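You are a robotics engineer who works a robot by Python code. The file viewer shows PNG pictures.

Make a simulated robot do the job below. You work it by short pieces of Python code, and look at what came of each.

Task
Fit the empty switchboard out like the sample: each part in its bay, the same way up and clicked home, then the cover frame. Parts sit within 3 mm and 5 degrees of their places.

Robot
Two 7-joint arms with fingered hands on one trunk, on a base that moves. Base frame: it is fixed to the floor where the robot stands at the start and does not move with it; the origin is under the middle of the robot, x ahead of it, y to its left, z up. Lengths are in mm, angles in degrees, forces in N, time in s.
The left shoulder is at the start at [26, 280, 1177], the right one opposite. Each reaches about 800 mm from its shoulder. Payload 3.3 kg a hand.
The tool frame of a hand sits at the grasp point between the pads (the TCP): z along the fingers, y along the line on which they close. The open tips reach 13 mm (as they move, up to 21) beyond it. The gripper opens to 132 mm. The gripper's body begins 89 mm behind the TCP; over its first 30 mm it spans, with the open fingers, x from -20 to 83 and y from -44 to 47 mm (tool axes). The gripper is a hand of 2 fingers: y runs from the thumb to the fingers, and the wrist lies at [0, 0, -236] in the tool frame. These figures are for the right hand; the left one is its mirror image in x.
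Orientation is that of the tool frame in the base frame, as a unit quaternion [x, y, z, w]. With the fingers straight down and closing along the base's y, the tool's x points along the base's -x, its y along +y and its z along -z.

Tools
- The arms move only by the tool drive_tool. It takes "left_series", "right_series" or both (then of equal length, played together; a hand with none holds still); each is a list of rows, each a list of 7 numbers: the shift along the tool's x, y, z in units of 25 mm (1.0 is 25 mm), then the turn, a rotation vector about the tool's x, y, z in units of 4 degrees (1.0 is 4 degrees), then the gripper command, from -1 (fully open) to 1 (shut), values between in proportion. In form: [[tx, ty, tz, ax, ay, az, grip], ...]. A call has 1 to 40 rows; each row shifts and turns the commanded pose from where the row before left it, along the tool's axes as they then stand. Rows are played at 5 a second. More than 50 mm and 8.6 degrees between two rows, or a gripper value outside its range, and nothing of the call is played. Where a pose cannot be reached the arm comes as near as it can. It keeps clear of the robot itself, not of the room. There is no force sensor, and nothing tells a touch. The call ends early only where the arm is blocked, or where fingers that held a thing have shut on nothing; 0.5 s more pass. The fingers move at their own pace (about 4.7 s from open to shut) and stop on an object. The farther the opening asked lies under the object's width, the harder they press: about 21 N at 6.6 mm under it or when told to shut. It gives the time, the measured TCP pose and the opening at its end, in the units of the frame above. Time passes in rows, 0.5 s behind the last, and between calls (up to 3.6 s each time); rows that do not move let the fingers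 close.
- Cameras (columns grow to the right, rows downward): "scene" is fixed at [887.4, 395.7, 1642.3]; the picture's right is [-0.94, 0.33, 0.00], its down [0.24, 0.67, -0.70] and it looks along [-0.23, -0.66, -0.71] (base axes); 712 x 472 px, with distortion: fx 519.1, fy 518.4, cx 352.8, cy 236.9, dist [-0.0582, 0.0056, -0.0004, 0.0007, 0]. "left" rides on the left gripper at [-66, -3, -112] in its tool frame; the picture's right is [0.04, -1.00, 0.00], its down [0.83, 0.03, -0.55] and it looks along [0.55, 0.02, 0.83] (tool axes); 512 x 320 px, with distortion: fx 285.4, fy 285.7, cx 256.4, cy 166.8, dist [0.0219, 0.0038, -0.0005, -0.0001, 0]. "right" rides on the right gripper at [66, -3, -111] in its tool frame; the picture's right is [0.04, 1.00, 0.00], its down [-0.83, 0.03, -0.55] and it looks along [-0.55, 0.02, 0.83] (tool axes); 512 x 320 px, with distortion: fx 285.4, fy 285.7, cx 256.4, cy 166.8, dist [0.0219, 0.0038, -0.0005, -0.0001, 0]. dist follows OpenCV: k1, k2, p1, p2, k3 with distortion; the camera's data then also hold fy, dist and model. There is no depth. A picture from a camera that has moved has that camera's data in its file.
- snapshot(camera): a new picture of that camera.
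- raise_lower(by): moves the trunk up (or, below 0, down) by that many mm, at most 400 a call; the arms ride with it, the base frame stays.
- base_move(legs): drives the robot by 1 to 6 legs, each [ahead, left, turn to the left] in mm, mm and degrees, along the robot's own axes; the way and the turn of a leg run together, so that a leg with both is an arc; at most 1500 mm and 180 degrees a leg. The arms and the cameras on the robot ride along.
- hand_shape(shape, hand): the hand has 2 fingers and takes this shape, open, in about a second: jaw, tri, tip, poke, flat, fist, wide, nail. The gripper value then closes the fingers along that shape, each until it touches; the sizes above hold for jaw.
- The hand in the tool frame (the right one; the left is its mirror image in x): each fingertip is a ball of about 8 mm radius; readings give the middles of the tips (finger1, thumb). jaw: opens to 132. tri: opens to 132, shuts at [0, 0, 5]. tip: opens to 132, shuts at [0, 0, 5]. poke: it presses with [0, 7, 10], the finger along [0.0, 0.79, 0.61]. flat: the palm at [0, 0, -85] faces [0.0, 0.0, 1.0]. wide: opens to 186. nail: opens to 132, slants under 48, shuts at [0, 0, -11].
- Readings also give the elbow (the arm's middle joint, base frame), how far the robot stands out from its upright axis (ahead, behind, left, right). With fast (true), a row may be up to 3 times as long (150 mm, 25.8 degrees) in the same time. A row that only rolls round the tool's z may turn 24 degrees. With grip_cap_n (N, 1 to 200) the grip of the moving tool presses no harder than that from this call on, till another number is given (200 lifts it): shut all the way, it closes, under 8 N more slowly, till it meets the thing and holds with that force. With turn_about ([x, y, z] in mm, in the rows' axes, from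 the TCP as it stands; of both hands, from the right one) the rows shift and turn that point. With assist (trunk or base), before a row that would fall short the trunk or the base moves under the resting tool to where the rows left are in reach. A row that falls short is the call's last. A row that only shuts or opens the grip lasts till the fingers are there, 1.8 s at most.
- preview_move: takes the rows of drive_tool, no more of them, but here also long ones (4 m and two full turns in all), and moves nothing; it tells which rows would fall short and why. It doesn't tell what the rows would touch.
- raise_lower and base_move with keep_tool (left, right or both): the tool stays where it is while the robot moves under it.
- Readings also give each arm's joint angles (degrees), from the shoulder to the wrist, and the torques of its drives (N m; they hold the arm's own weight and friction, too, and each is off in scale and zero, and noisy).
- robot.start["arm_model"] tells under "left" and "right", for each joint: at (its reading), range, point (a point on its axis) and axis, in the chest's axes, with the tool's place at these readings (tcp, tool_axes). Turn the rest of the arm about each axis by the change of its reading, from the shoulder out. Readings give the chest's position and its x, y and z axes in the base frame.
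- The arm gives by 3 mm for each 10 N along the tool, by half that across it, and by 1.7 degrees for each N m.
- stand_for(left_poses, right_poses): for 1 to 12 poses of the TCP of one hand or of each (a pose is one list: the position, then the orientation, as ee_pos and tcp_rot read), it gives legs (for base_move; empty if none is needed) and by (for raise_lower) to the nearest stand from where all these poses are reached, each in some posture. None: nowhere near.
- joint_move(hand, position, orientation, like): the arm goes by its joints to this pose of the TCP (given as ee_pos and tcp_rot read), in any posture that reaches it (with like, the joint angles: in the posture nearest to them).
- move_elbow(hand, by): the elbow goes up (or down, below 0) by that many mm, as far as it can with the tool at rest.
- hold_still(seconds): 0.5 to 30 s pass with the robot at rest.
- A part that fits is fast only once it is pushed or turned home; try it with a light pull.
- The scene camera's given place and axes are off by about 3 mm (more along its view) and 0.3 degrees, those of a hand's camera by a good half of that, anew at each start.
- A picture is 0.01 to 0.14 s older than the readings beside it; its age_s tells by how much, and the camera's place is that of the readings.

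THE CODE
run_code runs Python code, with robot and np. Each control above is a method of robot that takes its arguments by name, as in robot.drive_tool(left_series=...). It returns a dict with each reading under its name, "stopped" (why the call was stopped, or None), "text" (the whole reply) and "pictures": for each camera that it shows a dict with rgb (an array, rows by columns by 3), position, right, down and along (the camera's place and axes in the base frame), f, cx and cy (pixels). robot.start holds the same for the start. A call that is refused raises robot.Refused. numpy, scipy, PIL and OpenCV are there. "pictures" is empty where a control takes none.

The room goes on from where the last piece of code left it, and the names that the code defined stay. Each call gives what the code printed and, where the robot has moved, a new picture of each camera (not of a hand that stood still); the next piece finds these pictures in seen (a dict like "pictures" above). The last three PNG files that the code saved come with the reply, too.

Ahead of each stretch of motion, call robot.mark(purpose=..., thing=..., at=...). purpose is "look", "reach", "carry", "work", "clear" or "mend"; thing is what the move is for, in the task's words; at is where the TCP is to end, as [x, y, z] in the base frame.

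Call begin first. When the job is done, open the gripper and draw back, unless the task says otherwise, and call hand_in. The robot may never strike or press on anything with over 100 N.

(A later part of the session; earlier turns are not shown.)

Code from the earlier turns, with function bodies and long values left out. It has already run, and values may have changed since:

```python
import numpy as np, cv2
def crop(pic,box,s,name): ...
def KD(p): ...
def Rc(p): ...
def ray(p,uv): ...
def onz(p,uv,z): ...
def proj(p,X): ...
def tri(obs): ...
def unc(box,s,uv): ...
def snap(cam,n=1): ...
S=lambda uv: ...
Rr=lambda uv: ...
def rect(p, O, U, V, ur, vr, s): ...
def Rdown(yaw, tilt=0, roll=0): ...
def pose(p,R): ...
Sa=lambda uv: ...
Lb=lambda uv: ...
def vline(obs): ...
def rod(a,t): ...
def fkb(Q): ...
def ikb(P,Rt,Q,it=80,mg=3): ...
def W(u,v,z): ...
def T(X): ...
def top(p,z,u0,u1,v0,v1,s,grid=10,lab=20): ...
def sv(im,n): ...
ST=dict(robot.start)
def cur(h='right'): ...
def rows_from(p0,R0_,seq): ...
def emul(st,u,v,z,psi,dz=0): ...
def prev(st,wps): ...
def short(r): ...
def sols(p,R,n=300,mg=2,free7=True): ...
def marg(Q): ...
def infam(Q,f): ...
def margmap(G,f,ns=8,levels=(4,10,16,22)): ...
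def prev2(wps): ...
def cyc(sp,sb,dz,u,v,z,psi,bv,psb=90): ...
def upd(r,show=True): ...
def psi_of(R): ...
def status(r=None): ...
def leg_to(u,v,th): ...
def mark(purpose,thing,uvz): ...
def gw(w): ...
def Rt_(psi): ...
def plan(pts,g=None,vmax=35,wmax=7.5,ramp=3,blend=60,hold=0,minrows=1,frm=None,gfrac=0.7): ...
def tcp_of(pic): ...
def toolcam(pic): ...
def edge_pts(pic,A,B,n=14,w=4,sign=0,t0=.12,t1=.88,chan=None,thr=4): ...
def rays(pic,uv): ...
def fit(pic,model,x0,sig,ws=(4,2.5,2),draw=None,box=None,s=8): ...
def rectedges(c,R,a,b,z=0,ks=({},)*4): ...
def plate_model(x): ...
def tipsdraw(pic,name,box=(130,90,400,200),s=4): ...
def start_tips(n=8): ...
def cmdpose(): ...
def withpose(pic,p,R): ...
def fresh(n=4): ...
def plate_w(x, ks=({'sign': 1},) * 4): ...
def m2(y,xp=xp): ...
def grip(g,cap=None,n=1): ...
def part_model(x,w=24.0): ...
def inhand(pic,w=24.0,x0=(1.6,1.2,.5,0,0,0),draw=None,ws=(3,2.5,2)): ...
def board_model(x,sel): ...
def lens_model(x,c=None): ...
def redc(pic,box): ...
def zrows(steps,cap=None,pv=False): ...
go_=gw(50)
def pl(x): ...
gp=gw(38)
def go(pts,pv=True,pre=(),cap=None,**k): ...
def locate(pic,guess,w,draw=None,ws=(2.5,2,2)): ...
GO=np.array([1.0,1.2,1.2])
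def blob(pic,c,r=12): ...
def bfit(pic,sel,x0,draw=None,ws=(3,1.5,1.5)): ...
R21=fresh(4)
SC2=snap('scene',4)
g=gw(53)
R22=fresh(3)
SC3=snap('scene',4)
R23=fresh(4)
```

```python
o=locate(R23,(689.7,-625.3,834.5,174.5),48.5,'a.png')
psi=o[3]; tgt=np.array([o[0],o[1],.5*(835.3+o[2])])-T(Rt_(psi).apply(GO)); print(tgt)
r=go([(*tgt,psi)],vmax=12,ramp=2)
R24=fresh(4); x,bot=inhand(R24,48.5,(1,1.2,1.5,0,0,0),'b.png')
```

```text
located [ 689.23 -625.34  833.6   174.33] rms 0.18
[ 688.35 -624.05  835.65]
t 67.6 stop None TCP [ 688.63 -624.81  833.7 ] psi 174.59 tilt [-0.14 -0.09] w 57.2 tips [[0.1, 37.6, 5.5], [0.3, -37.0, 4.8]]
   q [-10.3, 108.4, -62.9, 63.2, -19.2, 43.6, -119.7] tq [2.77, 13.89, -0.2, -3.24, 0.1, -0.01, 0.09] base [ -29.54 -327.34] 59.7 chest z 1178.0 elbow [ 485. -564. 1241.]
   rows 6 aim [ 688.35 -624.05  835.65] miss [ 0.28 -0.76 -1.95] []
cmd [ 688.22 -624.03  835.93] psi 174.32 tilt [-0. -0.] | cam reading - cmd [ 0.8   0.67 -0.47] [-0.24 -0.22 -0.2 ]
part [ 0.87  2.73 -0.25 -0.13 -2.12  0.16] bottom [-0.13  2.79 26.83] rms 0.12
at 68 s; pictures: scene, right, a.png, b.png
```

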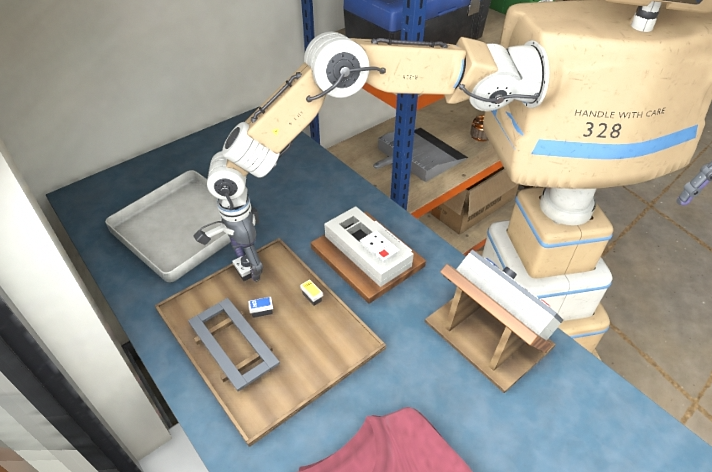

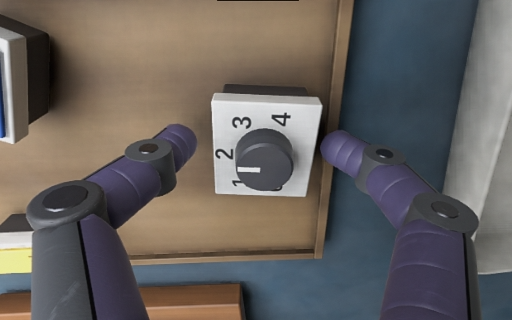

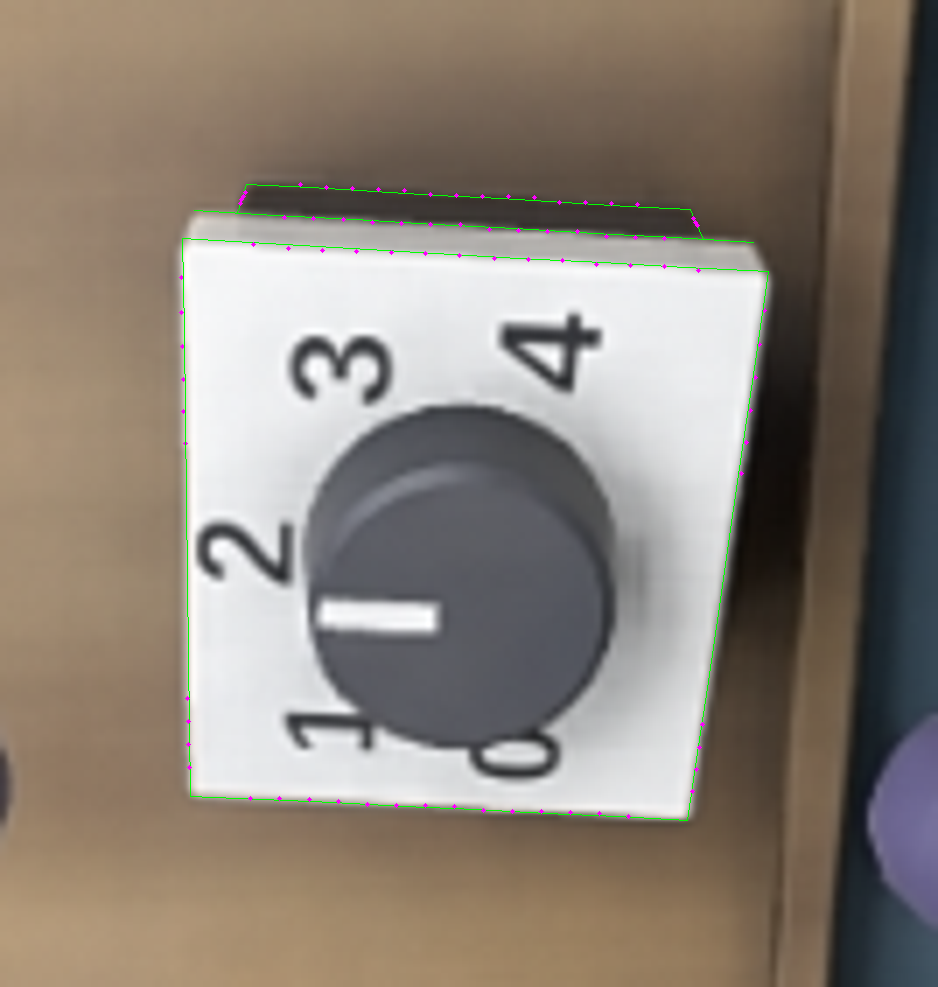

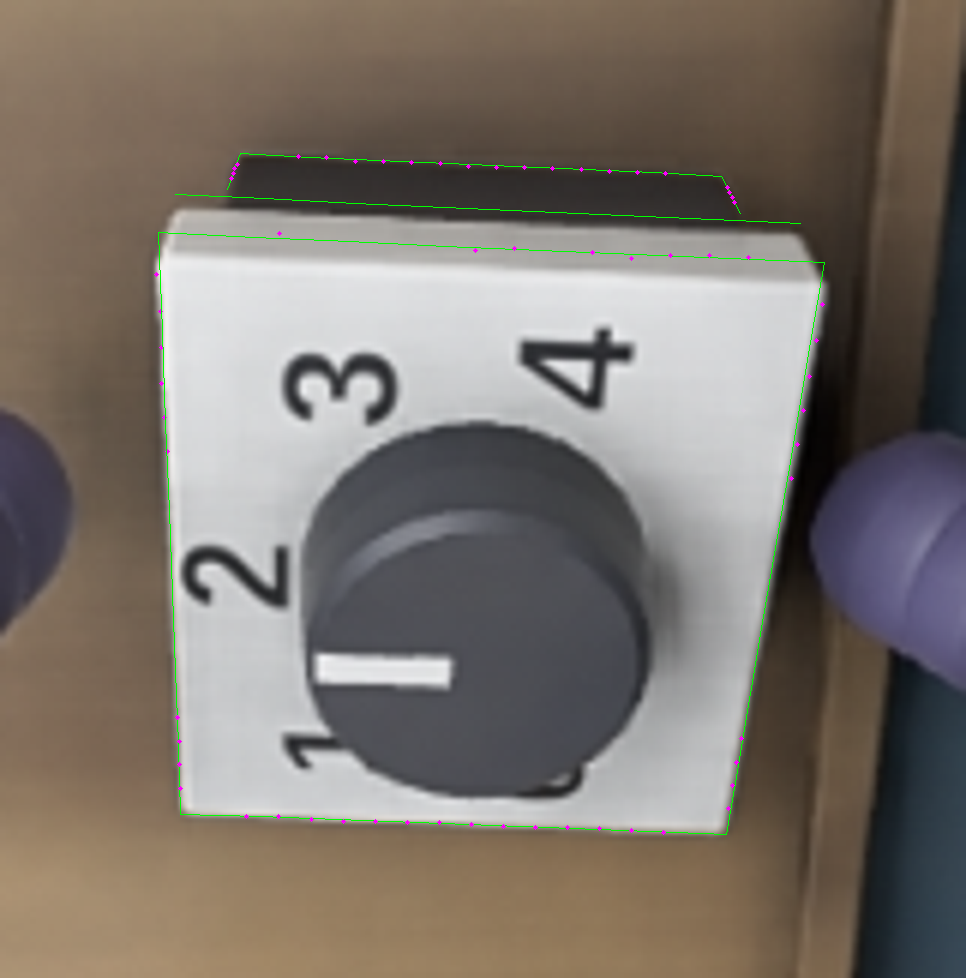

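```python
x,bot=inhand(R24,48.5,(-.2,2.7,-.3,0,0,0),ws=(2,2,2))
d=T(cur()[1].apply(np.clip(x[:3]-[1.0,1.6,.8],-1.5,1.5))); print(d)
r=zrows([(*d,gw(50)),(0,0,0,1),(0,0,0,1)],cap=12)
R25=fresh(3); x,bot=inhand(R25,48.5,(.8,1.4,.2,0,0,0),'a.png')
if 37<ST['right_grip_width']<46:
    mark('carry','dial (regulator) part',(465.5,-527,875))
    r=go([(688,-624,910,170),(465.5,-527,912,92),(465.5,-527,899,90)],vmax=26,ramp=3,blend=40)
    R26=fresh(5); inhand(R26,48.5,x)
    sv(top(R26,860,400,520,-590,-400,6,5,10),'b.png')
```

```text
part [-0.12  2.78 -0.23  0.07  0.62  0.24] bottom [ 0.17  2.75 26.87] rms 0.09
[-1.23 -1.06  1.03]
t 68.9 stop None TCP [ 687.1  -624.04  835.6 ] psi 174.59 tilt [-0.14 -0.09] w 41.0 tips [[-0.3, 28.7, 5.0], [0.2, -28.3, 3.9]]
   q [-9.4, 108.8, -63.9, 63.9, -19.0, 43.4, -119.6] tq [2.96, 14.25, 0.3, -3.25, 0.0, -0.09, 0.11] base [ -29.54 -327.34] 59.7 chest z 1178.0 elbow [ 483. -566. 1243.]
   []
cmd [ 687.24 -625.3   836.73] psi 174.32 tilt [-0.01  0.01] | cam reading - cmd [-0.1  -0.71  0.04] [-0.26 -0.12 -0.15]
part [1.38 1.31 0.42 0.26 0.34 0.09] bottom [ 1.54  1.18 27.52] rms 0.10
t 72.7 stop None TCP [ 463.5  -526.16  899.4 ] psi 90.11 tilt [-0.23  0.12] w 41.0 tips [[-0.3, 28.7, 5.0], [0.2, -28.3, 3.9]]
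   q [27.6, 139.1, -73.1, 138.3, -36.3, 7.4, -19.7] tq [-2.21, 8.15, 1.6, -0.14, -0.11, -0.08, 0.13] base [ -29.54 -327.34] 59.7 chest z 1177.4 elbow [ 368. -616. 1362.]
   rows 17 aim [ 465.5 -527.   899. ] miss [-2.    0.84  0.4 ] []
cmd [ 465.45 -527.47  899.07] psi 89.99 tilt [0.   0.01] | cam reading - cmd [-1.78  1.01  1.61] [-0.39 -0.04  0.09]
part [1.02 1.26 0.57 1.16 1.41 0.34] bottom [ 1.69  0.72 27.66] rms 0.21
at 73 s; pictures: scene, right, a.png, b.png
```

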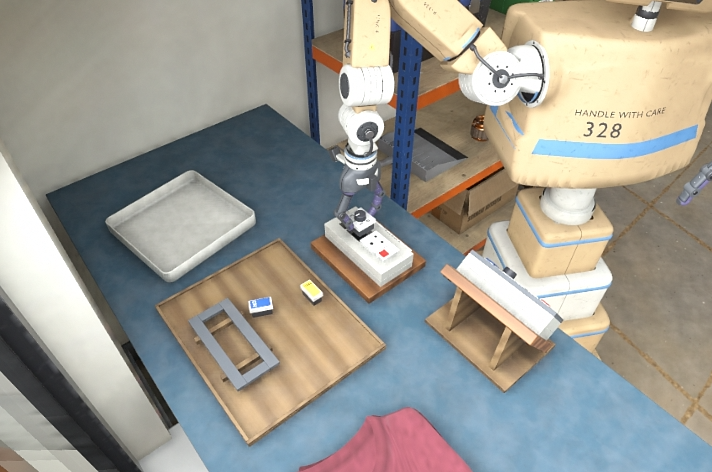

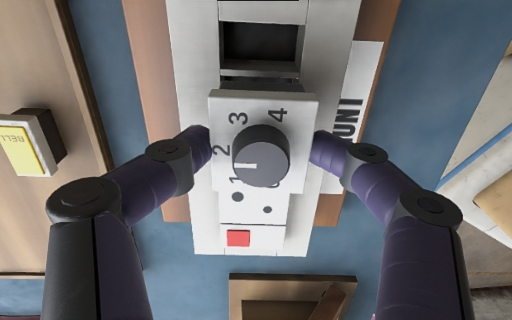

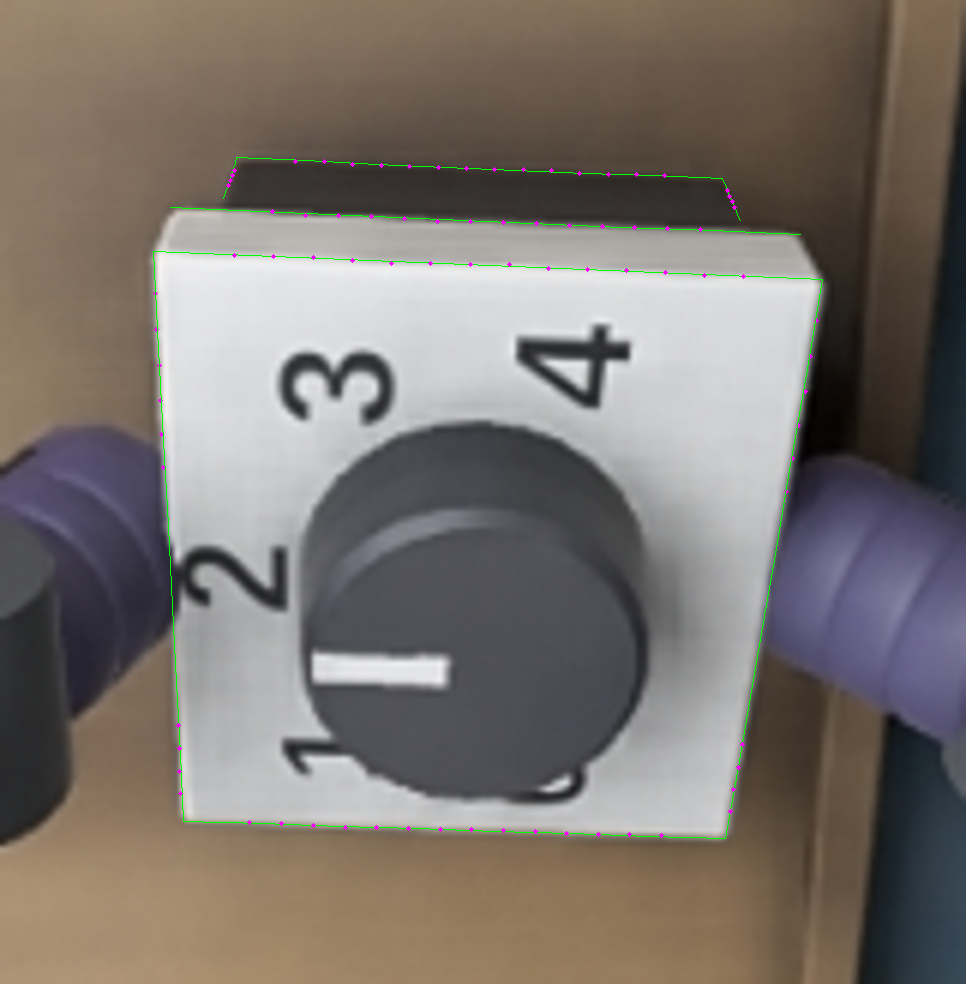

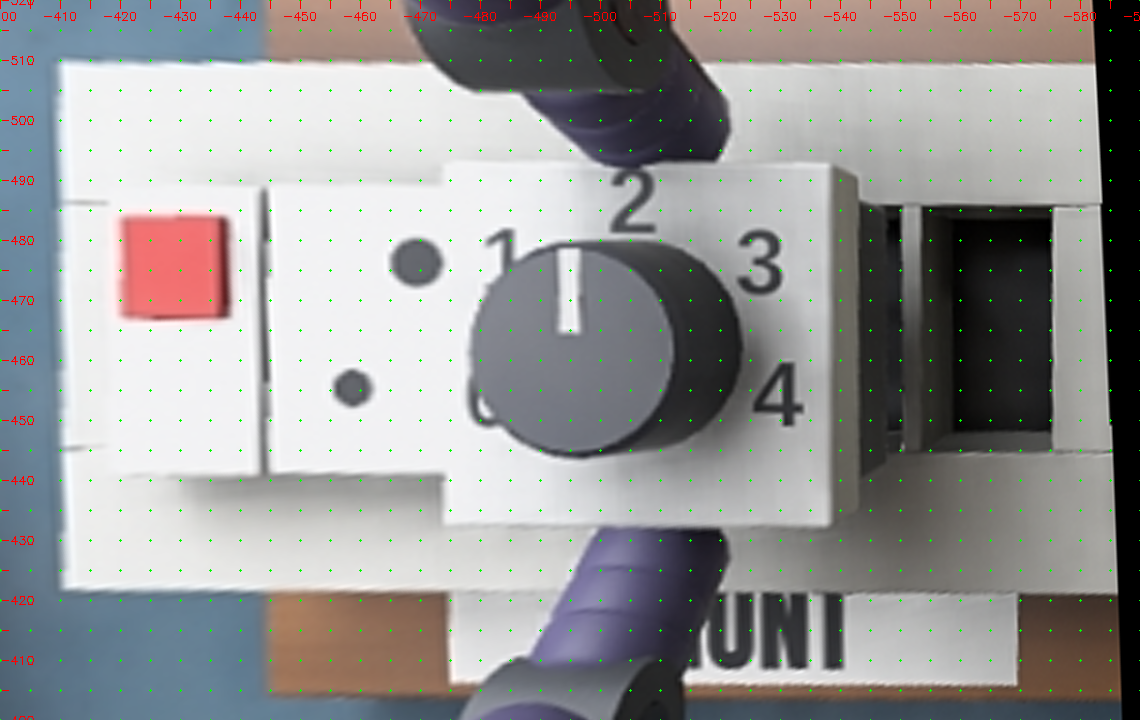

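```python
selD=[('u',20.63,-70,-54,0),('u',-20.63,-70,-56,0),('u',44.2,-70,-20,0),('u',44.2,30,88,0),('u',-44.2,35,88,0),('v',-47.4,-16,16,1),('v',-50.6,-16,16,-1),('v',-72.6,-16,16,1),('v',93.1,-38,38,0)]
xb=bfit(R26,selD,[465.5,-503,860,0],'a.png')
bot=np.array([1.6,1.15,27.55]); p,R=cur(); e=T(p+R.apply(bot))-xb[:3]-[0,-24.5,0]; print('bottom - bay',e)
t=T(p)-[e[0],e[1]+.2,0]
r=go([(t[0],t[1],890.5,89.95)],vmax=6,ramp=1)
R27=fresh(4); xb=bfit(R27,selD,xb,'b.png'); p,R=cur(); e=T(p+R.apply(bot))-xb[:3]-[0,-24.5,0]; print('bottom - bay',e)
if np.abs(e[:2]).max()<1.0:
    t=T(p)-[.7*e[0],.7*e[1]+.15,0]
    r=go([(t[0],t[1],888,89.95),(t[0],t[1],875.3,89.95)],vmax=4,ramp=1,blend=2)
    R28=fresh(4); selD2=[s for s in selD if s[:2]!=('v',-47.4)]
    xb=bfit(R28,selD2,xb,'a.png'); p,R=cur(); print('bottom - bay',T(p+R.apply(bot))-xb[:3]-[0,-24.5,0]); inhand(R28,48.5,x)
    SC2=snap('scene',4); crop(SC2,(335,200,400,260),14,'c.png')
```

```text
board [ 465.44 -502.72  859.53   -0.14] rms 0.13
bottom - bay [-1.13 -1.85 11.98]
t 73.6 stop None TCP [ 465.44 -524.63  890.9 ] psi 90.11 tilt [-0.23  0.12] w 41.0 tips [[-0.3, 28.7, 5.0], [0.2, -28.3, 3.9]]
   q [27.3, 137.0, -73.6, 137.6, -36.1, 5.9, -19.6] tq [-1.74, 7.95, 1.18, -0.46, 0.07, -0.15, 0.05] base [ -29.54 -327.34] 59.7 chest z 1177.4 elbow [ 377. -620. 1357.]
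   rows 3 aim [ 466.59 -525.82  890.5 ] miss [-1.15  1.19  0.4 ] []
cmd [ 466.58 -525.84  890.73] psi 89.96 tilt [-0. -0.] | cam reading - cmd [-1.46  0.28  1.11] [-0.38 -0.1  -0.06]
board [ 464.58 -502.96  859.81   -0.3 ] rms 0.12
bottom - bay [0.85 0.02 3.38]
t 75.4 stop None TCP [ 465.47 -525.7   875.2 ] psi 90.20 tilt [-0.13  0.19] w 41.0 tips [[-0.3, 28.7, 5.0], [0.2, -28.3, 3.9]]
   q [27.3, 133.9, -75.8, 136.8, -35.3, 2.8, -20.1] tq [-1.26, 7.53, 0.84, -0.94, -0.07, -0.49, 0.1] base [ -29.54 -327.34] 59.7 chest z 1177.1 elbow [ 387. -621. 1343.]
   rows 5 aim [ 465.99 -526.    875.3 ] miss [-0.52  0.3  -0.1 ] []
cmd [ 466.07 -526.01  875.07] psi 89.93 tilt [-0.01 -0.01] | cam reading - cmd [-1.27 -0.21  1.86] [-0.25 -0.11 -0.1 ]
board [ 464.41 -503.04  859.6    -0.36] rms 0.13
bottom - bay [  0.51  -0.08 -12.08]
part [ 1.15  1.6  -0.19  1.17  0.77  0.38] bottom [ 1.52  1.05 26.9 ] rms 0.20
at 75 s; pictures: scene, right, b.png, a.png, c.png
```

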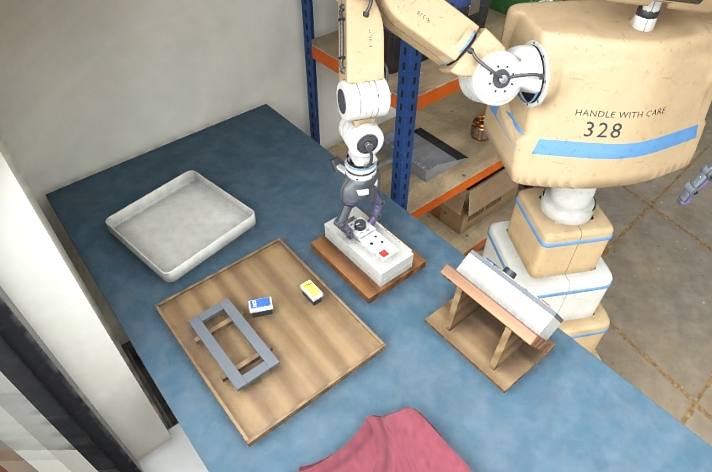

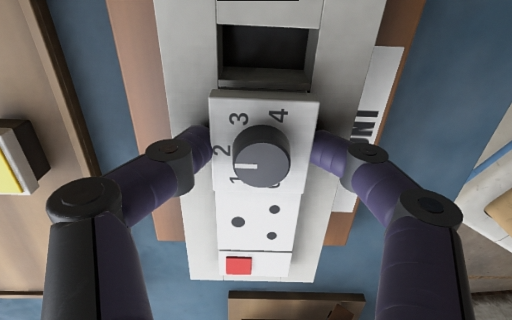

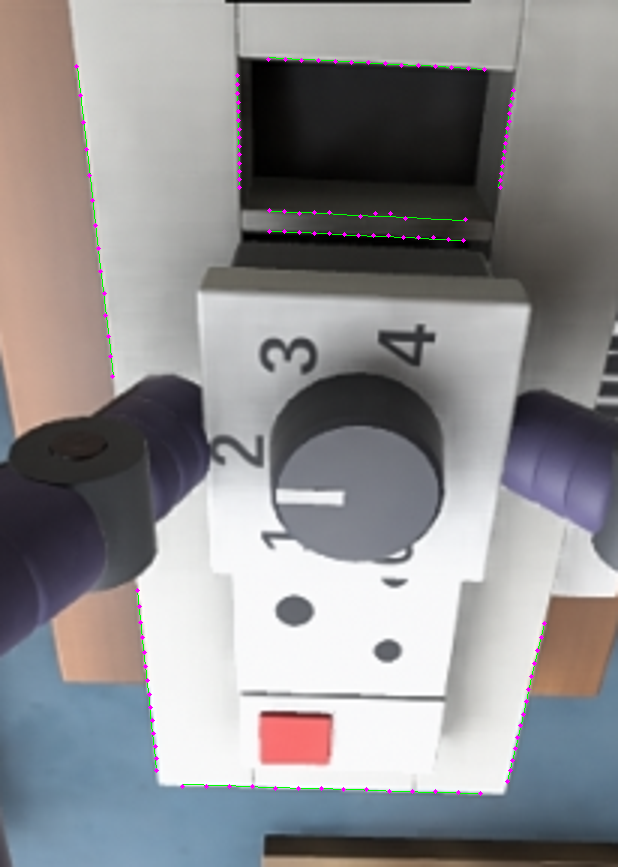

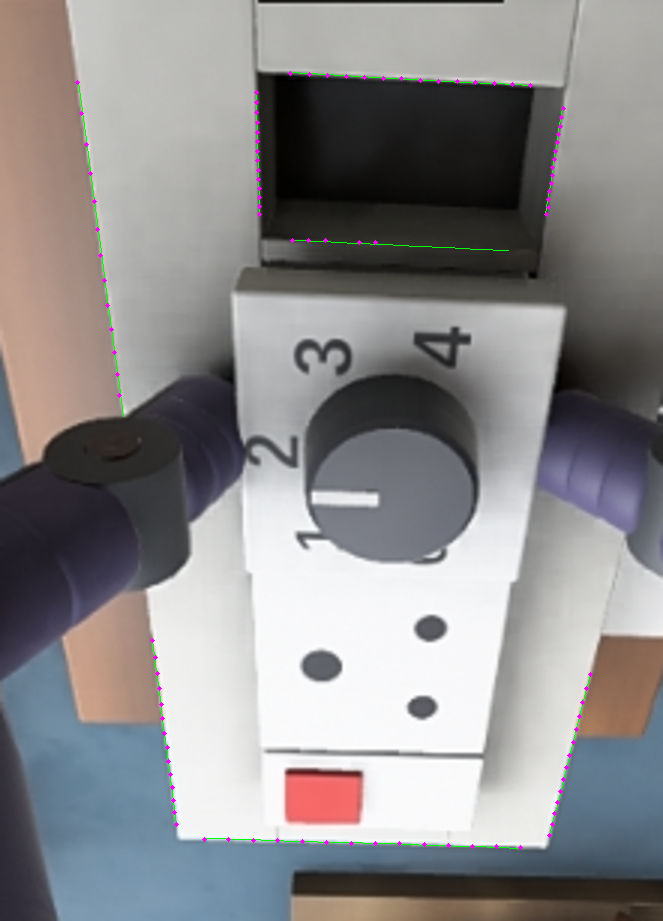

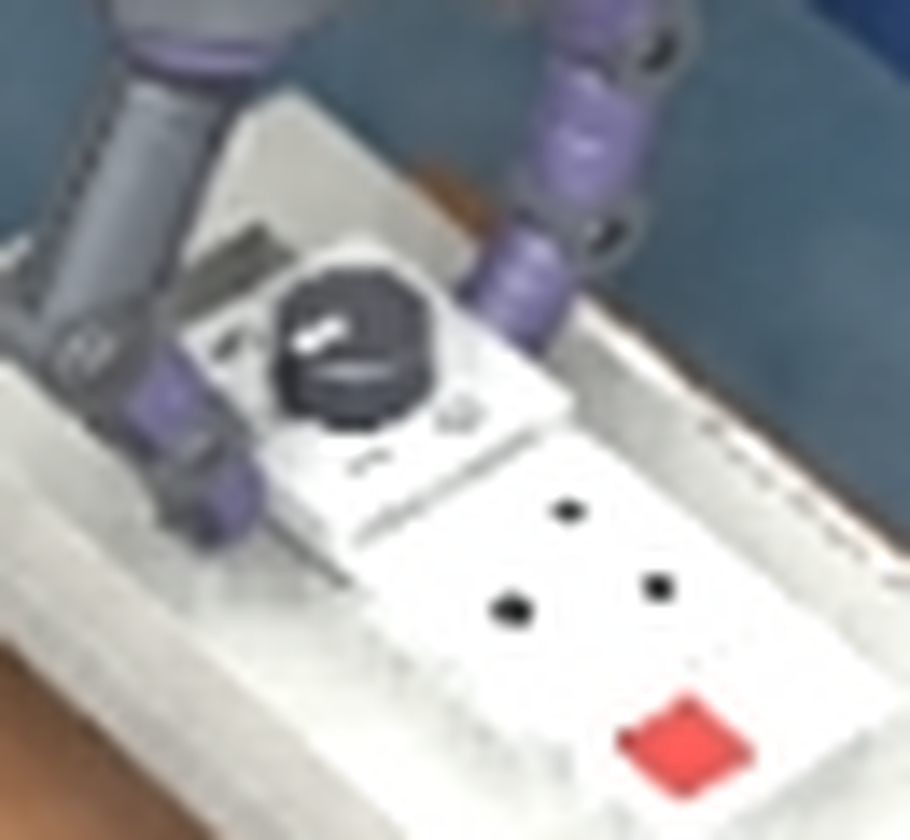

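```python
mark('work','dial (regulator) part (press home)',(465.7,-526.3,873))
gk=gw(19)
r=zrows([(0,0,0,go_),(0,0,8,go_),(-.3,-.2,7.5,go_),(0,0,0,gk)]+[(0,0,d,gk) for d in (-3,-3,-3,-3,-2.5,-2,-1.5)],cap=12)
R29=fresh(4); SC2=snap('scene',4); crop(SC2,(335,200,400,260),14,'c.png'); crop(R29,(170,0,370,290),4,'a.png')
```

```text
t 79.6 stop None TCP [ 465.75 -524.64  883.7 ] psi 90.11 tilt [ 0.32 -0.06] w 25.8 tips [[-0.7, 17.3, 2.6], [0.7, -15.5, 3.0]]
   q [27.4, 135.2, -75.1, 136.8, -35.4, 3.9, -20.2] tq [-4.38, 1.09, -1.75, 0.61, -0.48, -0.39, 0.09] base [ -29.54 -327.34] 59.7 chest z 1177.1 elbow [ 384. -620. 1348.]
   []
cmd [ 465.4  -526.08  872.58] psi 89.93 tilt [-0.01  0.  ] | cam reading - cmd [ 0.7   1.17 12.5 ] [ 0.28 -0.17 -0.13]
at 80 s; pictures: scene, right, c.png, a.png
```

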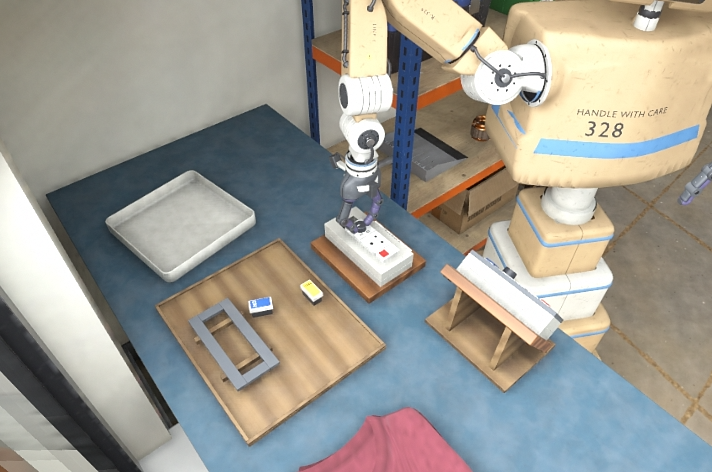

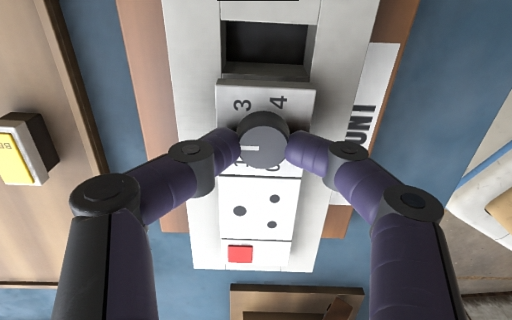

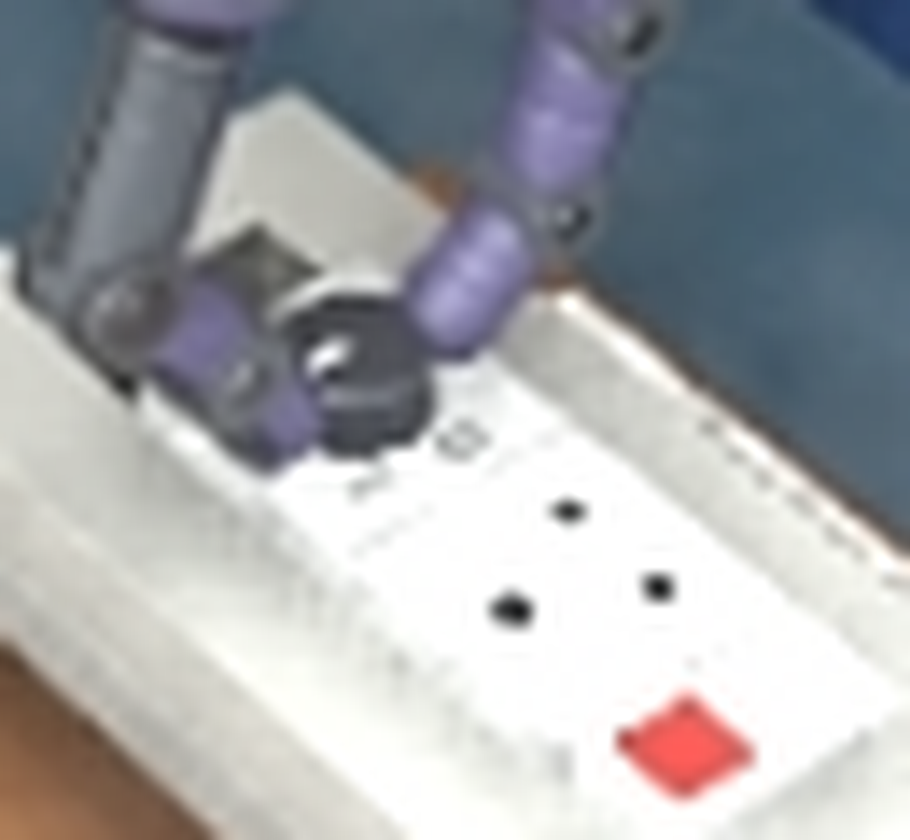

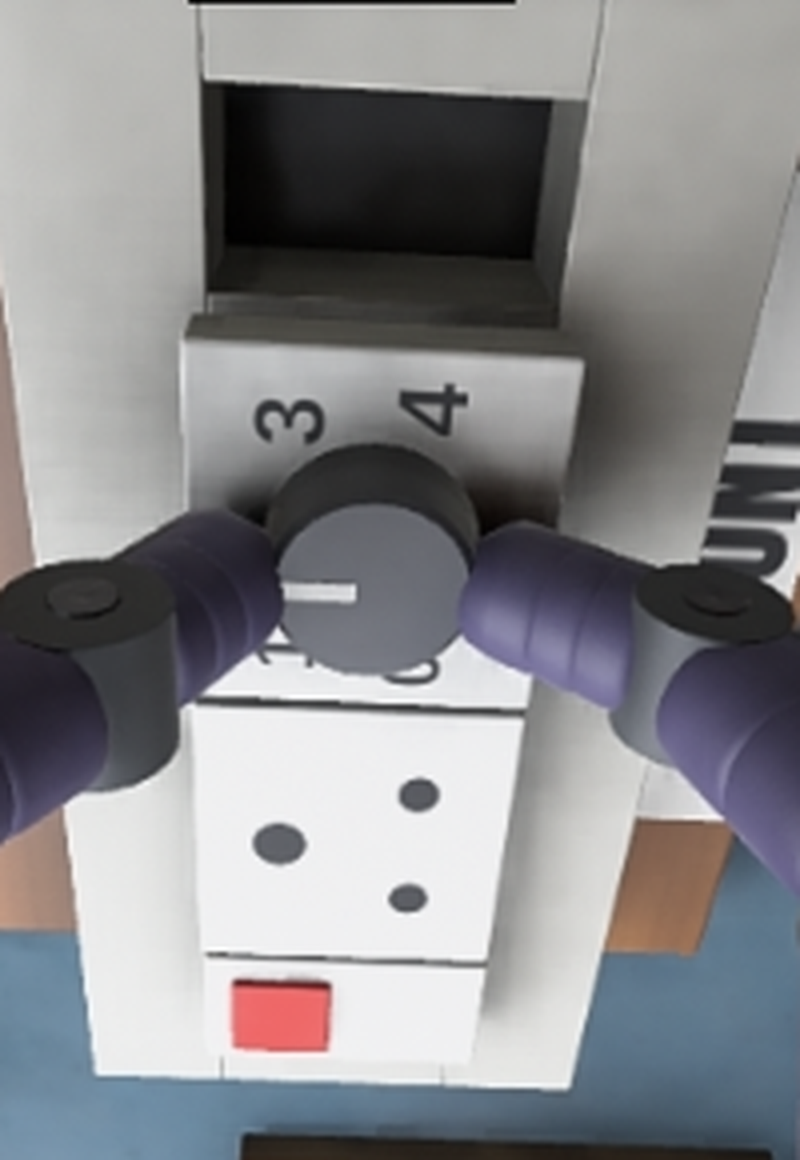

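```python
mark('work','dial (regulator) part (light pull check)',(465.4,-526.1,887))
r=zrows([(0,0,5,gk),(0,0,5,gk),(0,0,2,gk),(0,0,2,gk)],cap=4)
R30=fresh(3); SC3=snap('scene',4); crop(SC3,(335,200,400,260),14,'c.png')
for ps in (245,-115):
    f=lambda a:90+(ps-90)*a
    seq=[(W(*q[:3]),Rt_(q[3]),0) for q in [(466,-526,920,f(.1)),(600,-520,920,f(.6)),(723,-516,890,ps),(723,-516,834,ps),(723,-516,915,f(.95)),(600,-540,915,f(.5)),(466,-564,915,90),(466,-564,872,90)]]
    print(ps,short(robot.preview_move(right_series=rows_from(*cur(),seq))))
```

```text
t 80.9 stop None TCP [ 465.5  -525.61  886.  ] psi 90.20 tilt [-0.29  0.22] w 23.8 tips [[-0.3, 18.6, 5.7], [0.4, -18.9, 3.5]]
   q [27.3, 136.2, -74.4, 137.4, -35.7, 5.0, -19.9] tq [-1.82, 7.96, 0.68, -0.38, -0.49, -0.56, 0.13] base [ -29.54 -327.34] 59.7 chest z 1177.5 elbow [ 379. -621. 1352.]
   []
cmd [ 464.85 -526.12  886.88] psi 89.94 tilt [-0.02  0.  ] | cam reading - cmd [-0.09  0.23  0.32] [-0.38 -0.15 -0.14]
245 every row is in reach
-115 every row is in reach
at 81 s; pictures: scene, c.png
```

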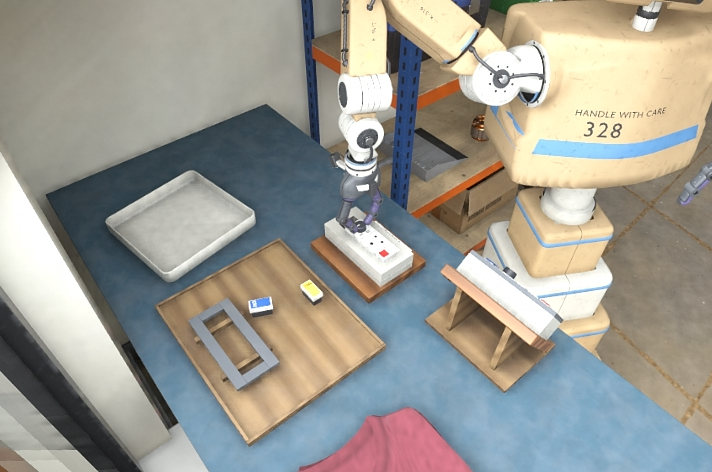

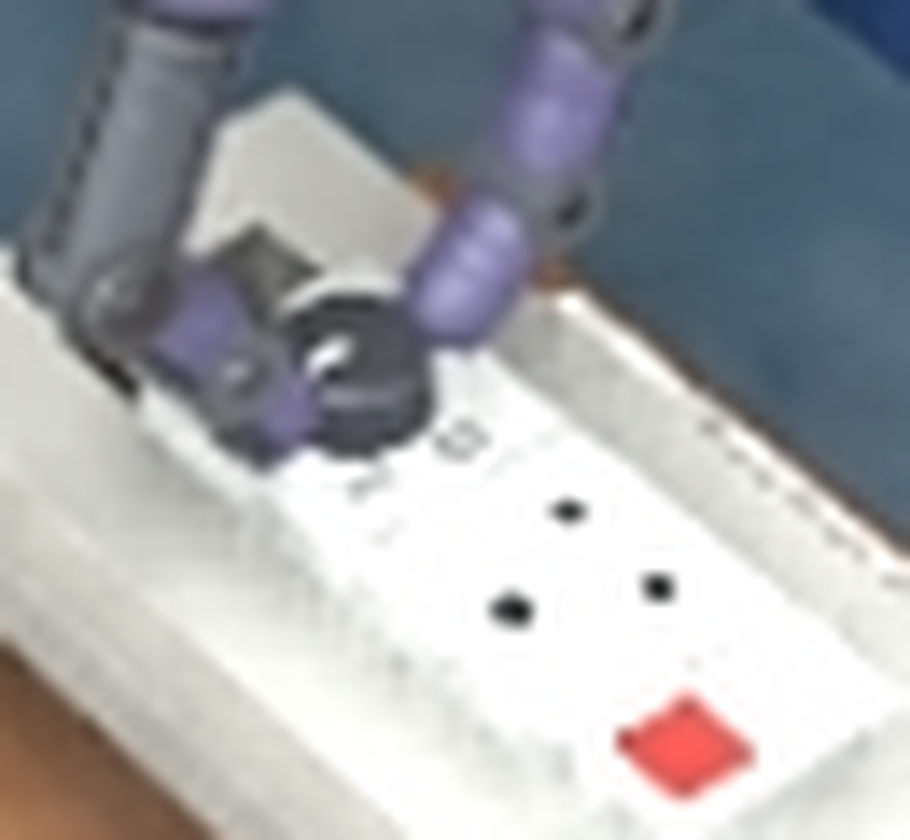

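```python
mark('reach','blue ON switch part',(722,-517,837))
r=go([(465.5,-526,920,97),(700,-518,915,232),(722,-517,880,245)],pre=[(0,0,2,gk),(0,0,2,gw(28))],g=gw(55),vmax=30,wmax=8,ramp=2,blend=30)
R31=fresh(4)
sv(top(R31,835,680,780,-565,-470,10,5,10),'a.png'); SC3=snap('scene',4); crop(SC3,(335,200,400,260),14,'c.png')
```

```text
t 86.9 stop None TCP [ 724.25 -517.3   880.  ] psi -115.43 tilt [-0.11 -0.04] w 54.5 tips [[0.4, 35.4, 5.2], [0.4, -35.8, 4.5]]
   q [-36.7, 122.2, -46.8, 65.1, 0.1, 49.4, -163.2] tq [6.68, 10.28, -0.29, -4.0, 0.0, 0.03, 0.12] base [ -29.54 -327.34] 59.7 chest z 1175.8 elbow [ 500. -484. 1274.]
   rows 24 aim [ 722. -517.  880.] miss [ 2.25 -0.3   0.  ] []
cmd [ 722.3  -517.3   879.88] psi -115.03 tilt [-0.05  0.02] | cam reading - cmd [ 1.56 -2.32  0.89] [ 0.04 -0.07  0.41]
at 87 s; pictures: scene, right, a.png, c.png
```

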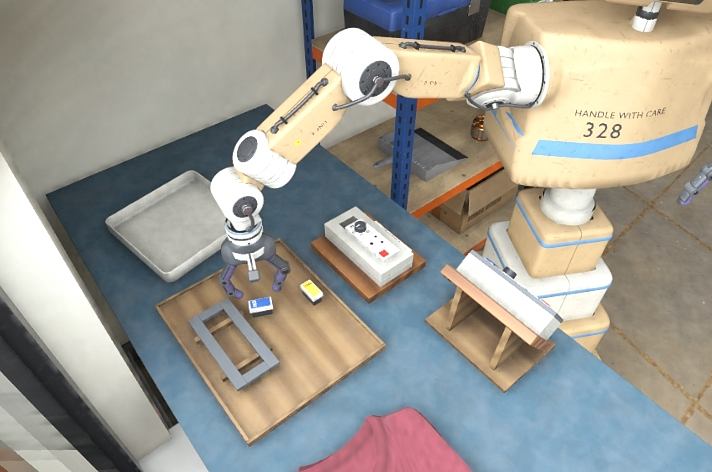

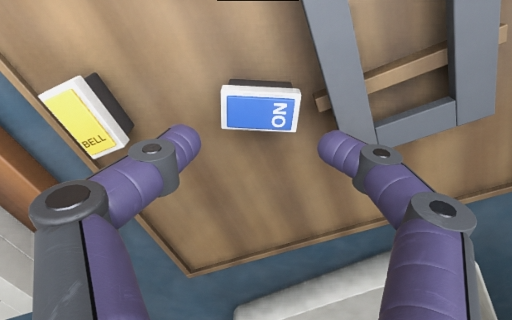

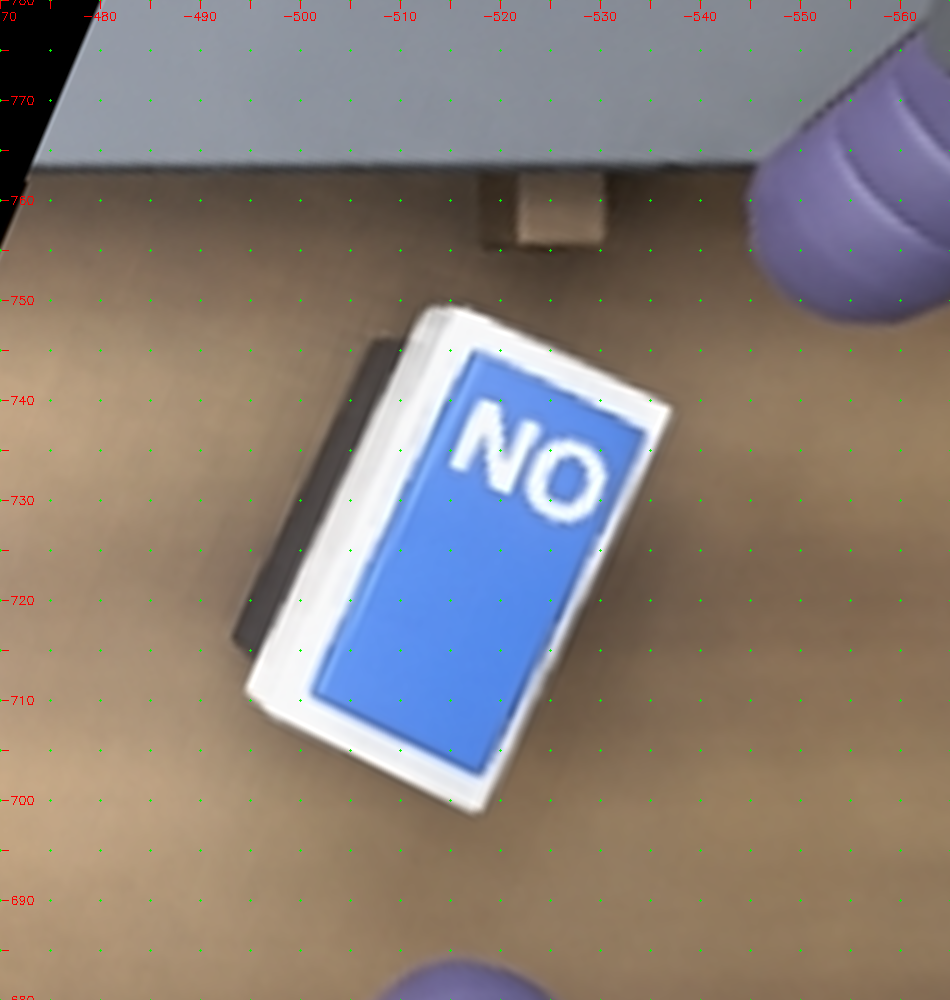

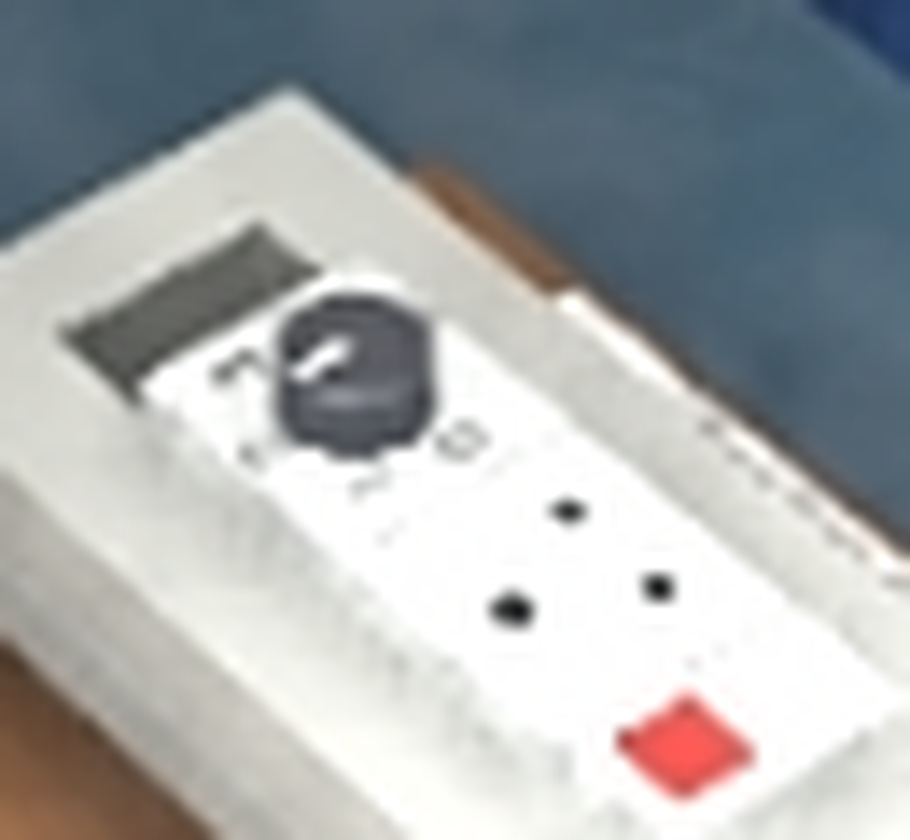

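```python
o=locate(R31,(724.3,-517,835,245.2),24,'a.png',ws=(2,1.5,1.5))
psi=o[3]; tgt=np.array([o[0],o[1],.5*(835.5+o[2])])-T(Rt_(psi).apply([1.0,1.2,1.5])); print(tgt)
r=go([(*tgt,psi)],vmax=12,ramp=2)
R32=fresh(4); x,bot=inhand(R32,24,(1,1.4,1.2,0,0,0),'b.png')
```

```text
located [ 724.12 -516.67  835.38  244.32] rms 0.10
[ 722.61 -517.05  836.94]
t 88.5 stop None TCP [ 723.11 -516.04  836.2 ] psi -115.84 tilt [0.11 0.04] w 54.5 tips [[0.4, 35.4, 5.2], [0.4, -35.8, 4.5]]
   q [-48.2, 119.3, -41.8, 62.5, 7.6, 45.4, -157.2] tq [7.46, 9.09, -0.66, -3.24, 0.1, -0.1, 0.09] base [ -29.54 -327.34] 59.7 chest z 1176.1 elbow [ 510. -479. 1242.]
   rows 6 aim [ 722.61 -517.05  836.94] miss [ 0.51  1.01 -0.74] []
cmd [ 722.7  -516.91  836.88] psi -115.66 tilt [ 0.04 -0.02] | cam reading - cmd [-0.29 -1.22  0.04] [-0.14 -0.01  0.33]
part [ 0.91  2.45  0.31  0.59 -0.07  0.32] bottom [ 0.88  2.17 27.41] rms 0.15
at 89 s; pictures: scene, right, a.png, b.png
```

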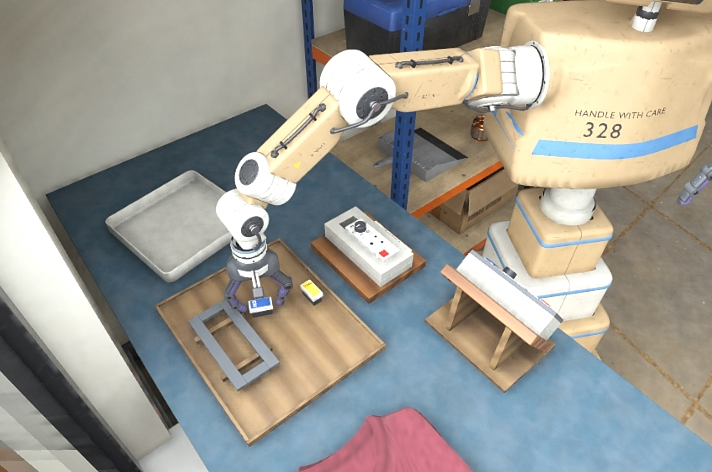

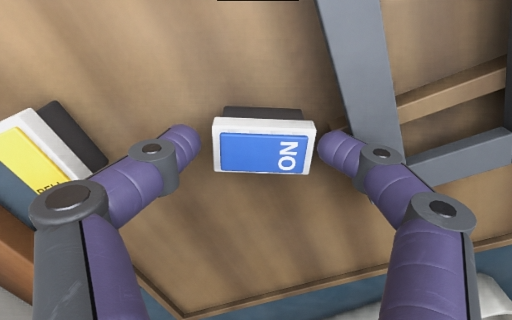

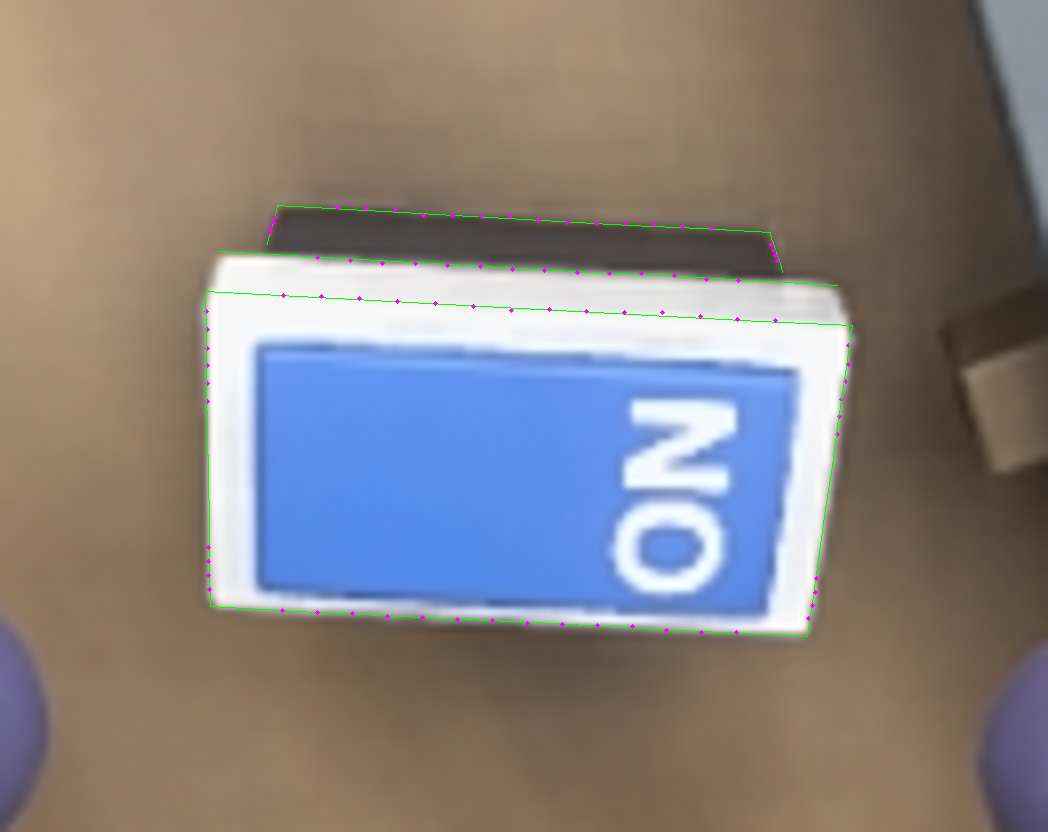

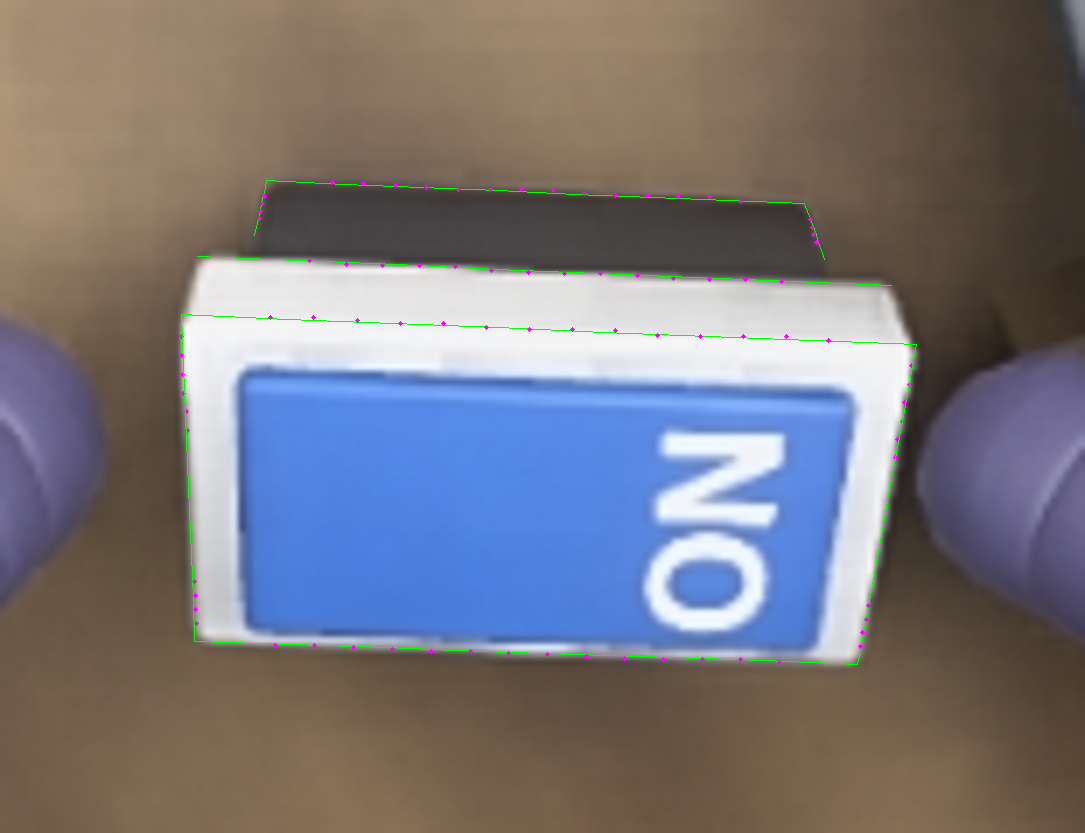

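```python
d=T(cur()[1].apply([0,.7,-.4]))
r=zrows([(*d,gw(49)),(0,0,0,1),(0,0,0,1)],cap=12)
R33=fresh(3); x,bot=inhand(R33,24,(1,1.4,.2,0,0,0),'a.png')
if 37<ST['right_grip_width']<46:
    mark('carry','blue ON switch part',(466,-563,875))
    r=go([(723,-517,916,238),(466.3,-563,920,93),(466.3,-563,899,90)],vmax=26,wmax=8,ramp=3,blend=40)
    R34=fresh(5); inhand(R34,24,x,'c.png')
    sv(top(R34,860,400,520,-620,-400,5,5,10),'b.png')
```

```text
t 89.8 stop None TCP [ 723.89 -516.54  836.9 ] psi -115.84 tilt [0.11 0.04] w 42.3 tips [[-0.1, 26.9, 3.7], [-0.2, -29.7, 3.4]]
   q [-48.3, 119.4, -41.7, 62.2, 7.6, 45.6, -157.2] tq [7.84, 8.91, -0.69, -3.5, 0.0, -0.11, 0.07] base [ -29.54 -327.34] 59.7 chest z 1176.1 elbow [ 510. -479. 1242.]
   []
cmd [ 723.6  -516.87  836.67] psi -115.65 tilt [ 0.02 -0.01] | cam reading - cmd [ 0.83 -0.11  1.33] [-0.18 -0.07  0.27]
part [0.23 0.04 1.05 0.68 0.02 0.14] bottom [ 0.24 -0.28 28.15] rms 0.12
t 95.1 stop None TCP [ 465.35 -563.76  898.5 ] psi 89.95 tilt [-0.16  0.03] w 41.3 tips [[-0.3, 27.5, 4.5], [0.3, -28.5, 3.9]]
   q [18.0, 143.1, -83.3, 135.0, -20.3, 9.2, -27.7] tq [-1.74, 8.62, 0.81, -0.51, 0.01, -0.17, 0.15] base [ -29.54 -327.34] 59.7 chest z 1177.5 elbow [ 366. -591. 1382.]
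   rows 24 aim [ 466.3 -563.   899. ] miss [-0.95 -0.76 -0.5 ] []
cmd [ 466.86 -563.3   898.82] psi 89.97 tilt [0.02 0.01] | cam reading - cmd [-2.11  0.82  0.86] [-0.1   0.03  0.18]
part [-0.16  0.04  1.45  0.46  1.45  0.03] bottom [ 0.52 -0.18 28.54] rms 0.15
at 95 s; pictures: scene, right, a.png, c.png, b.png
```

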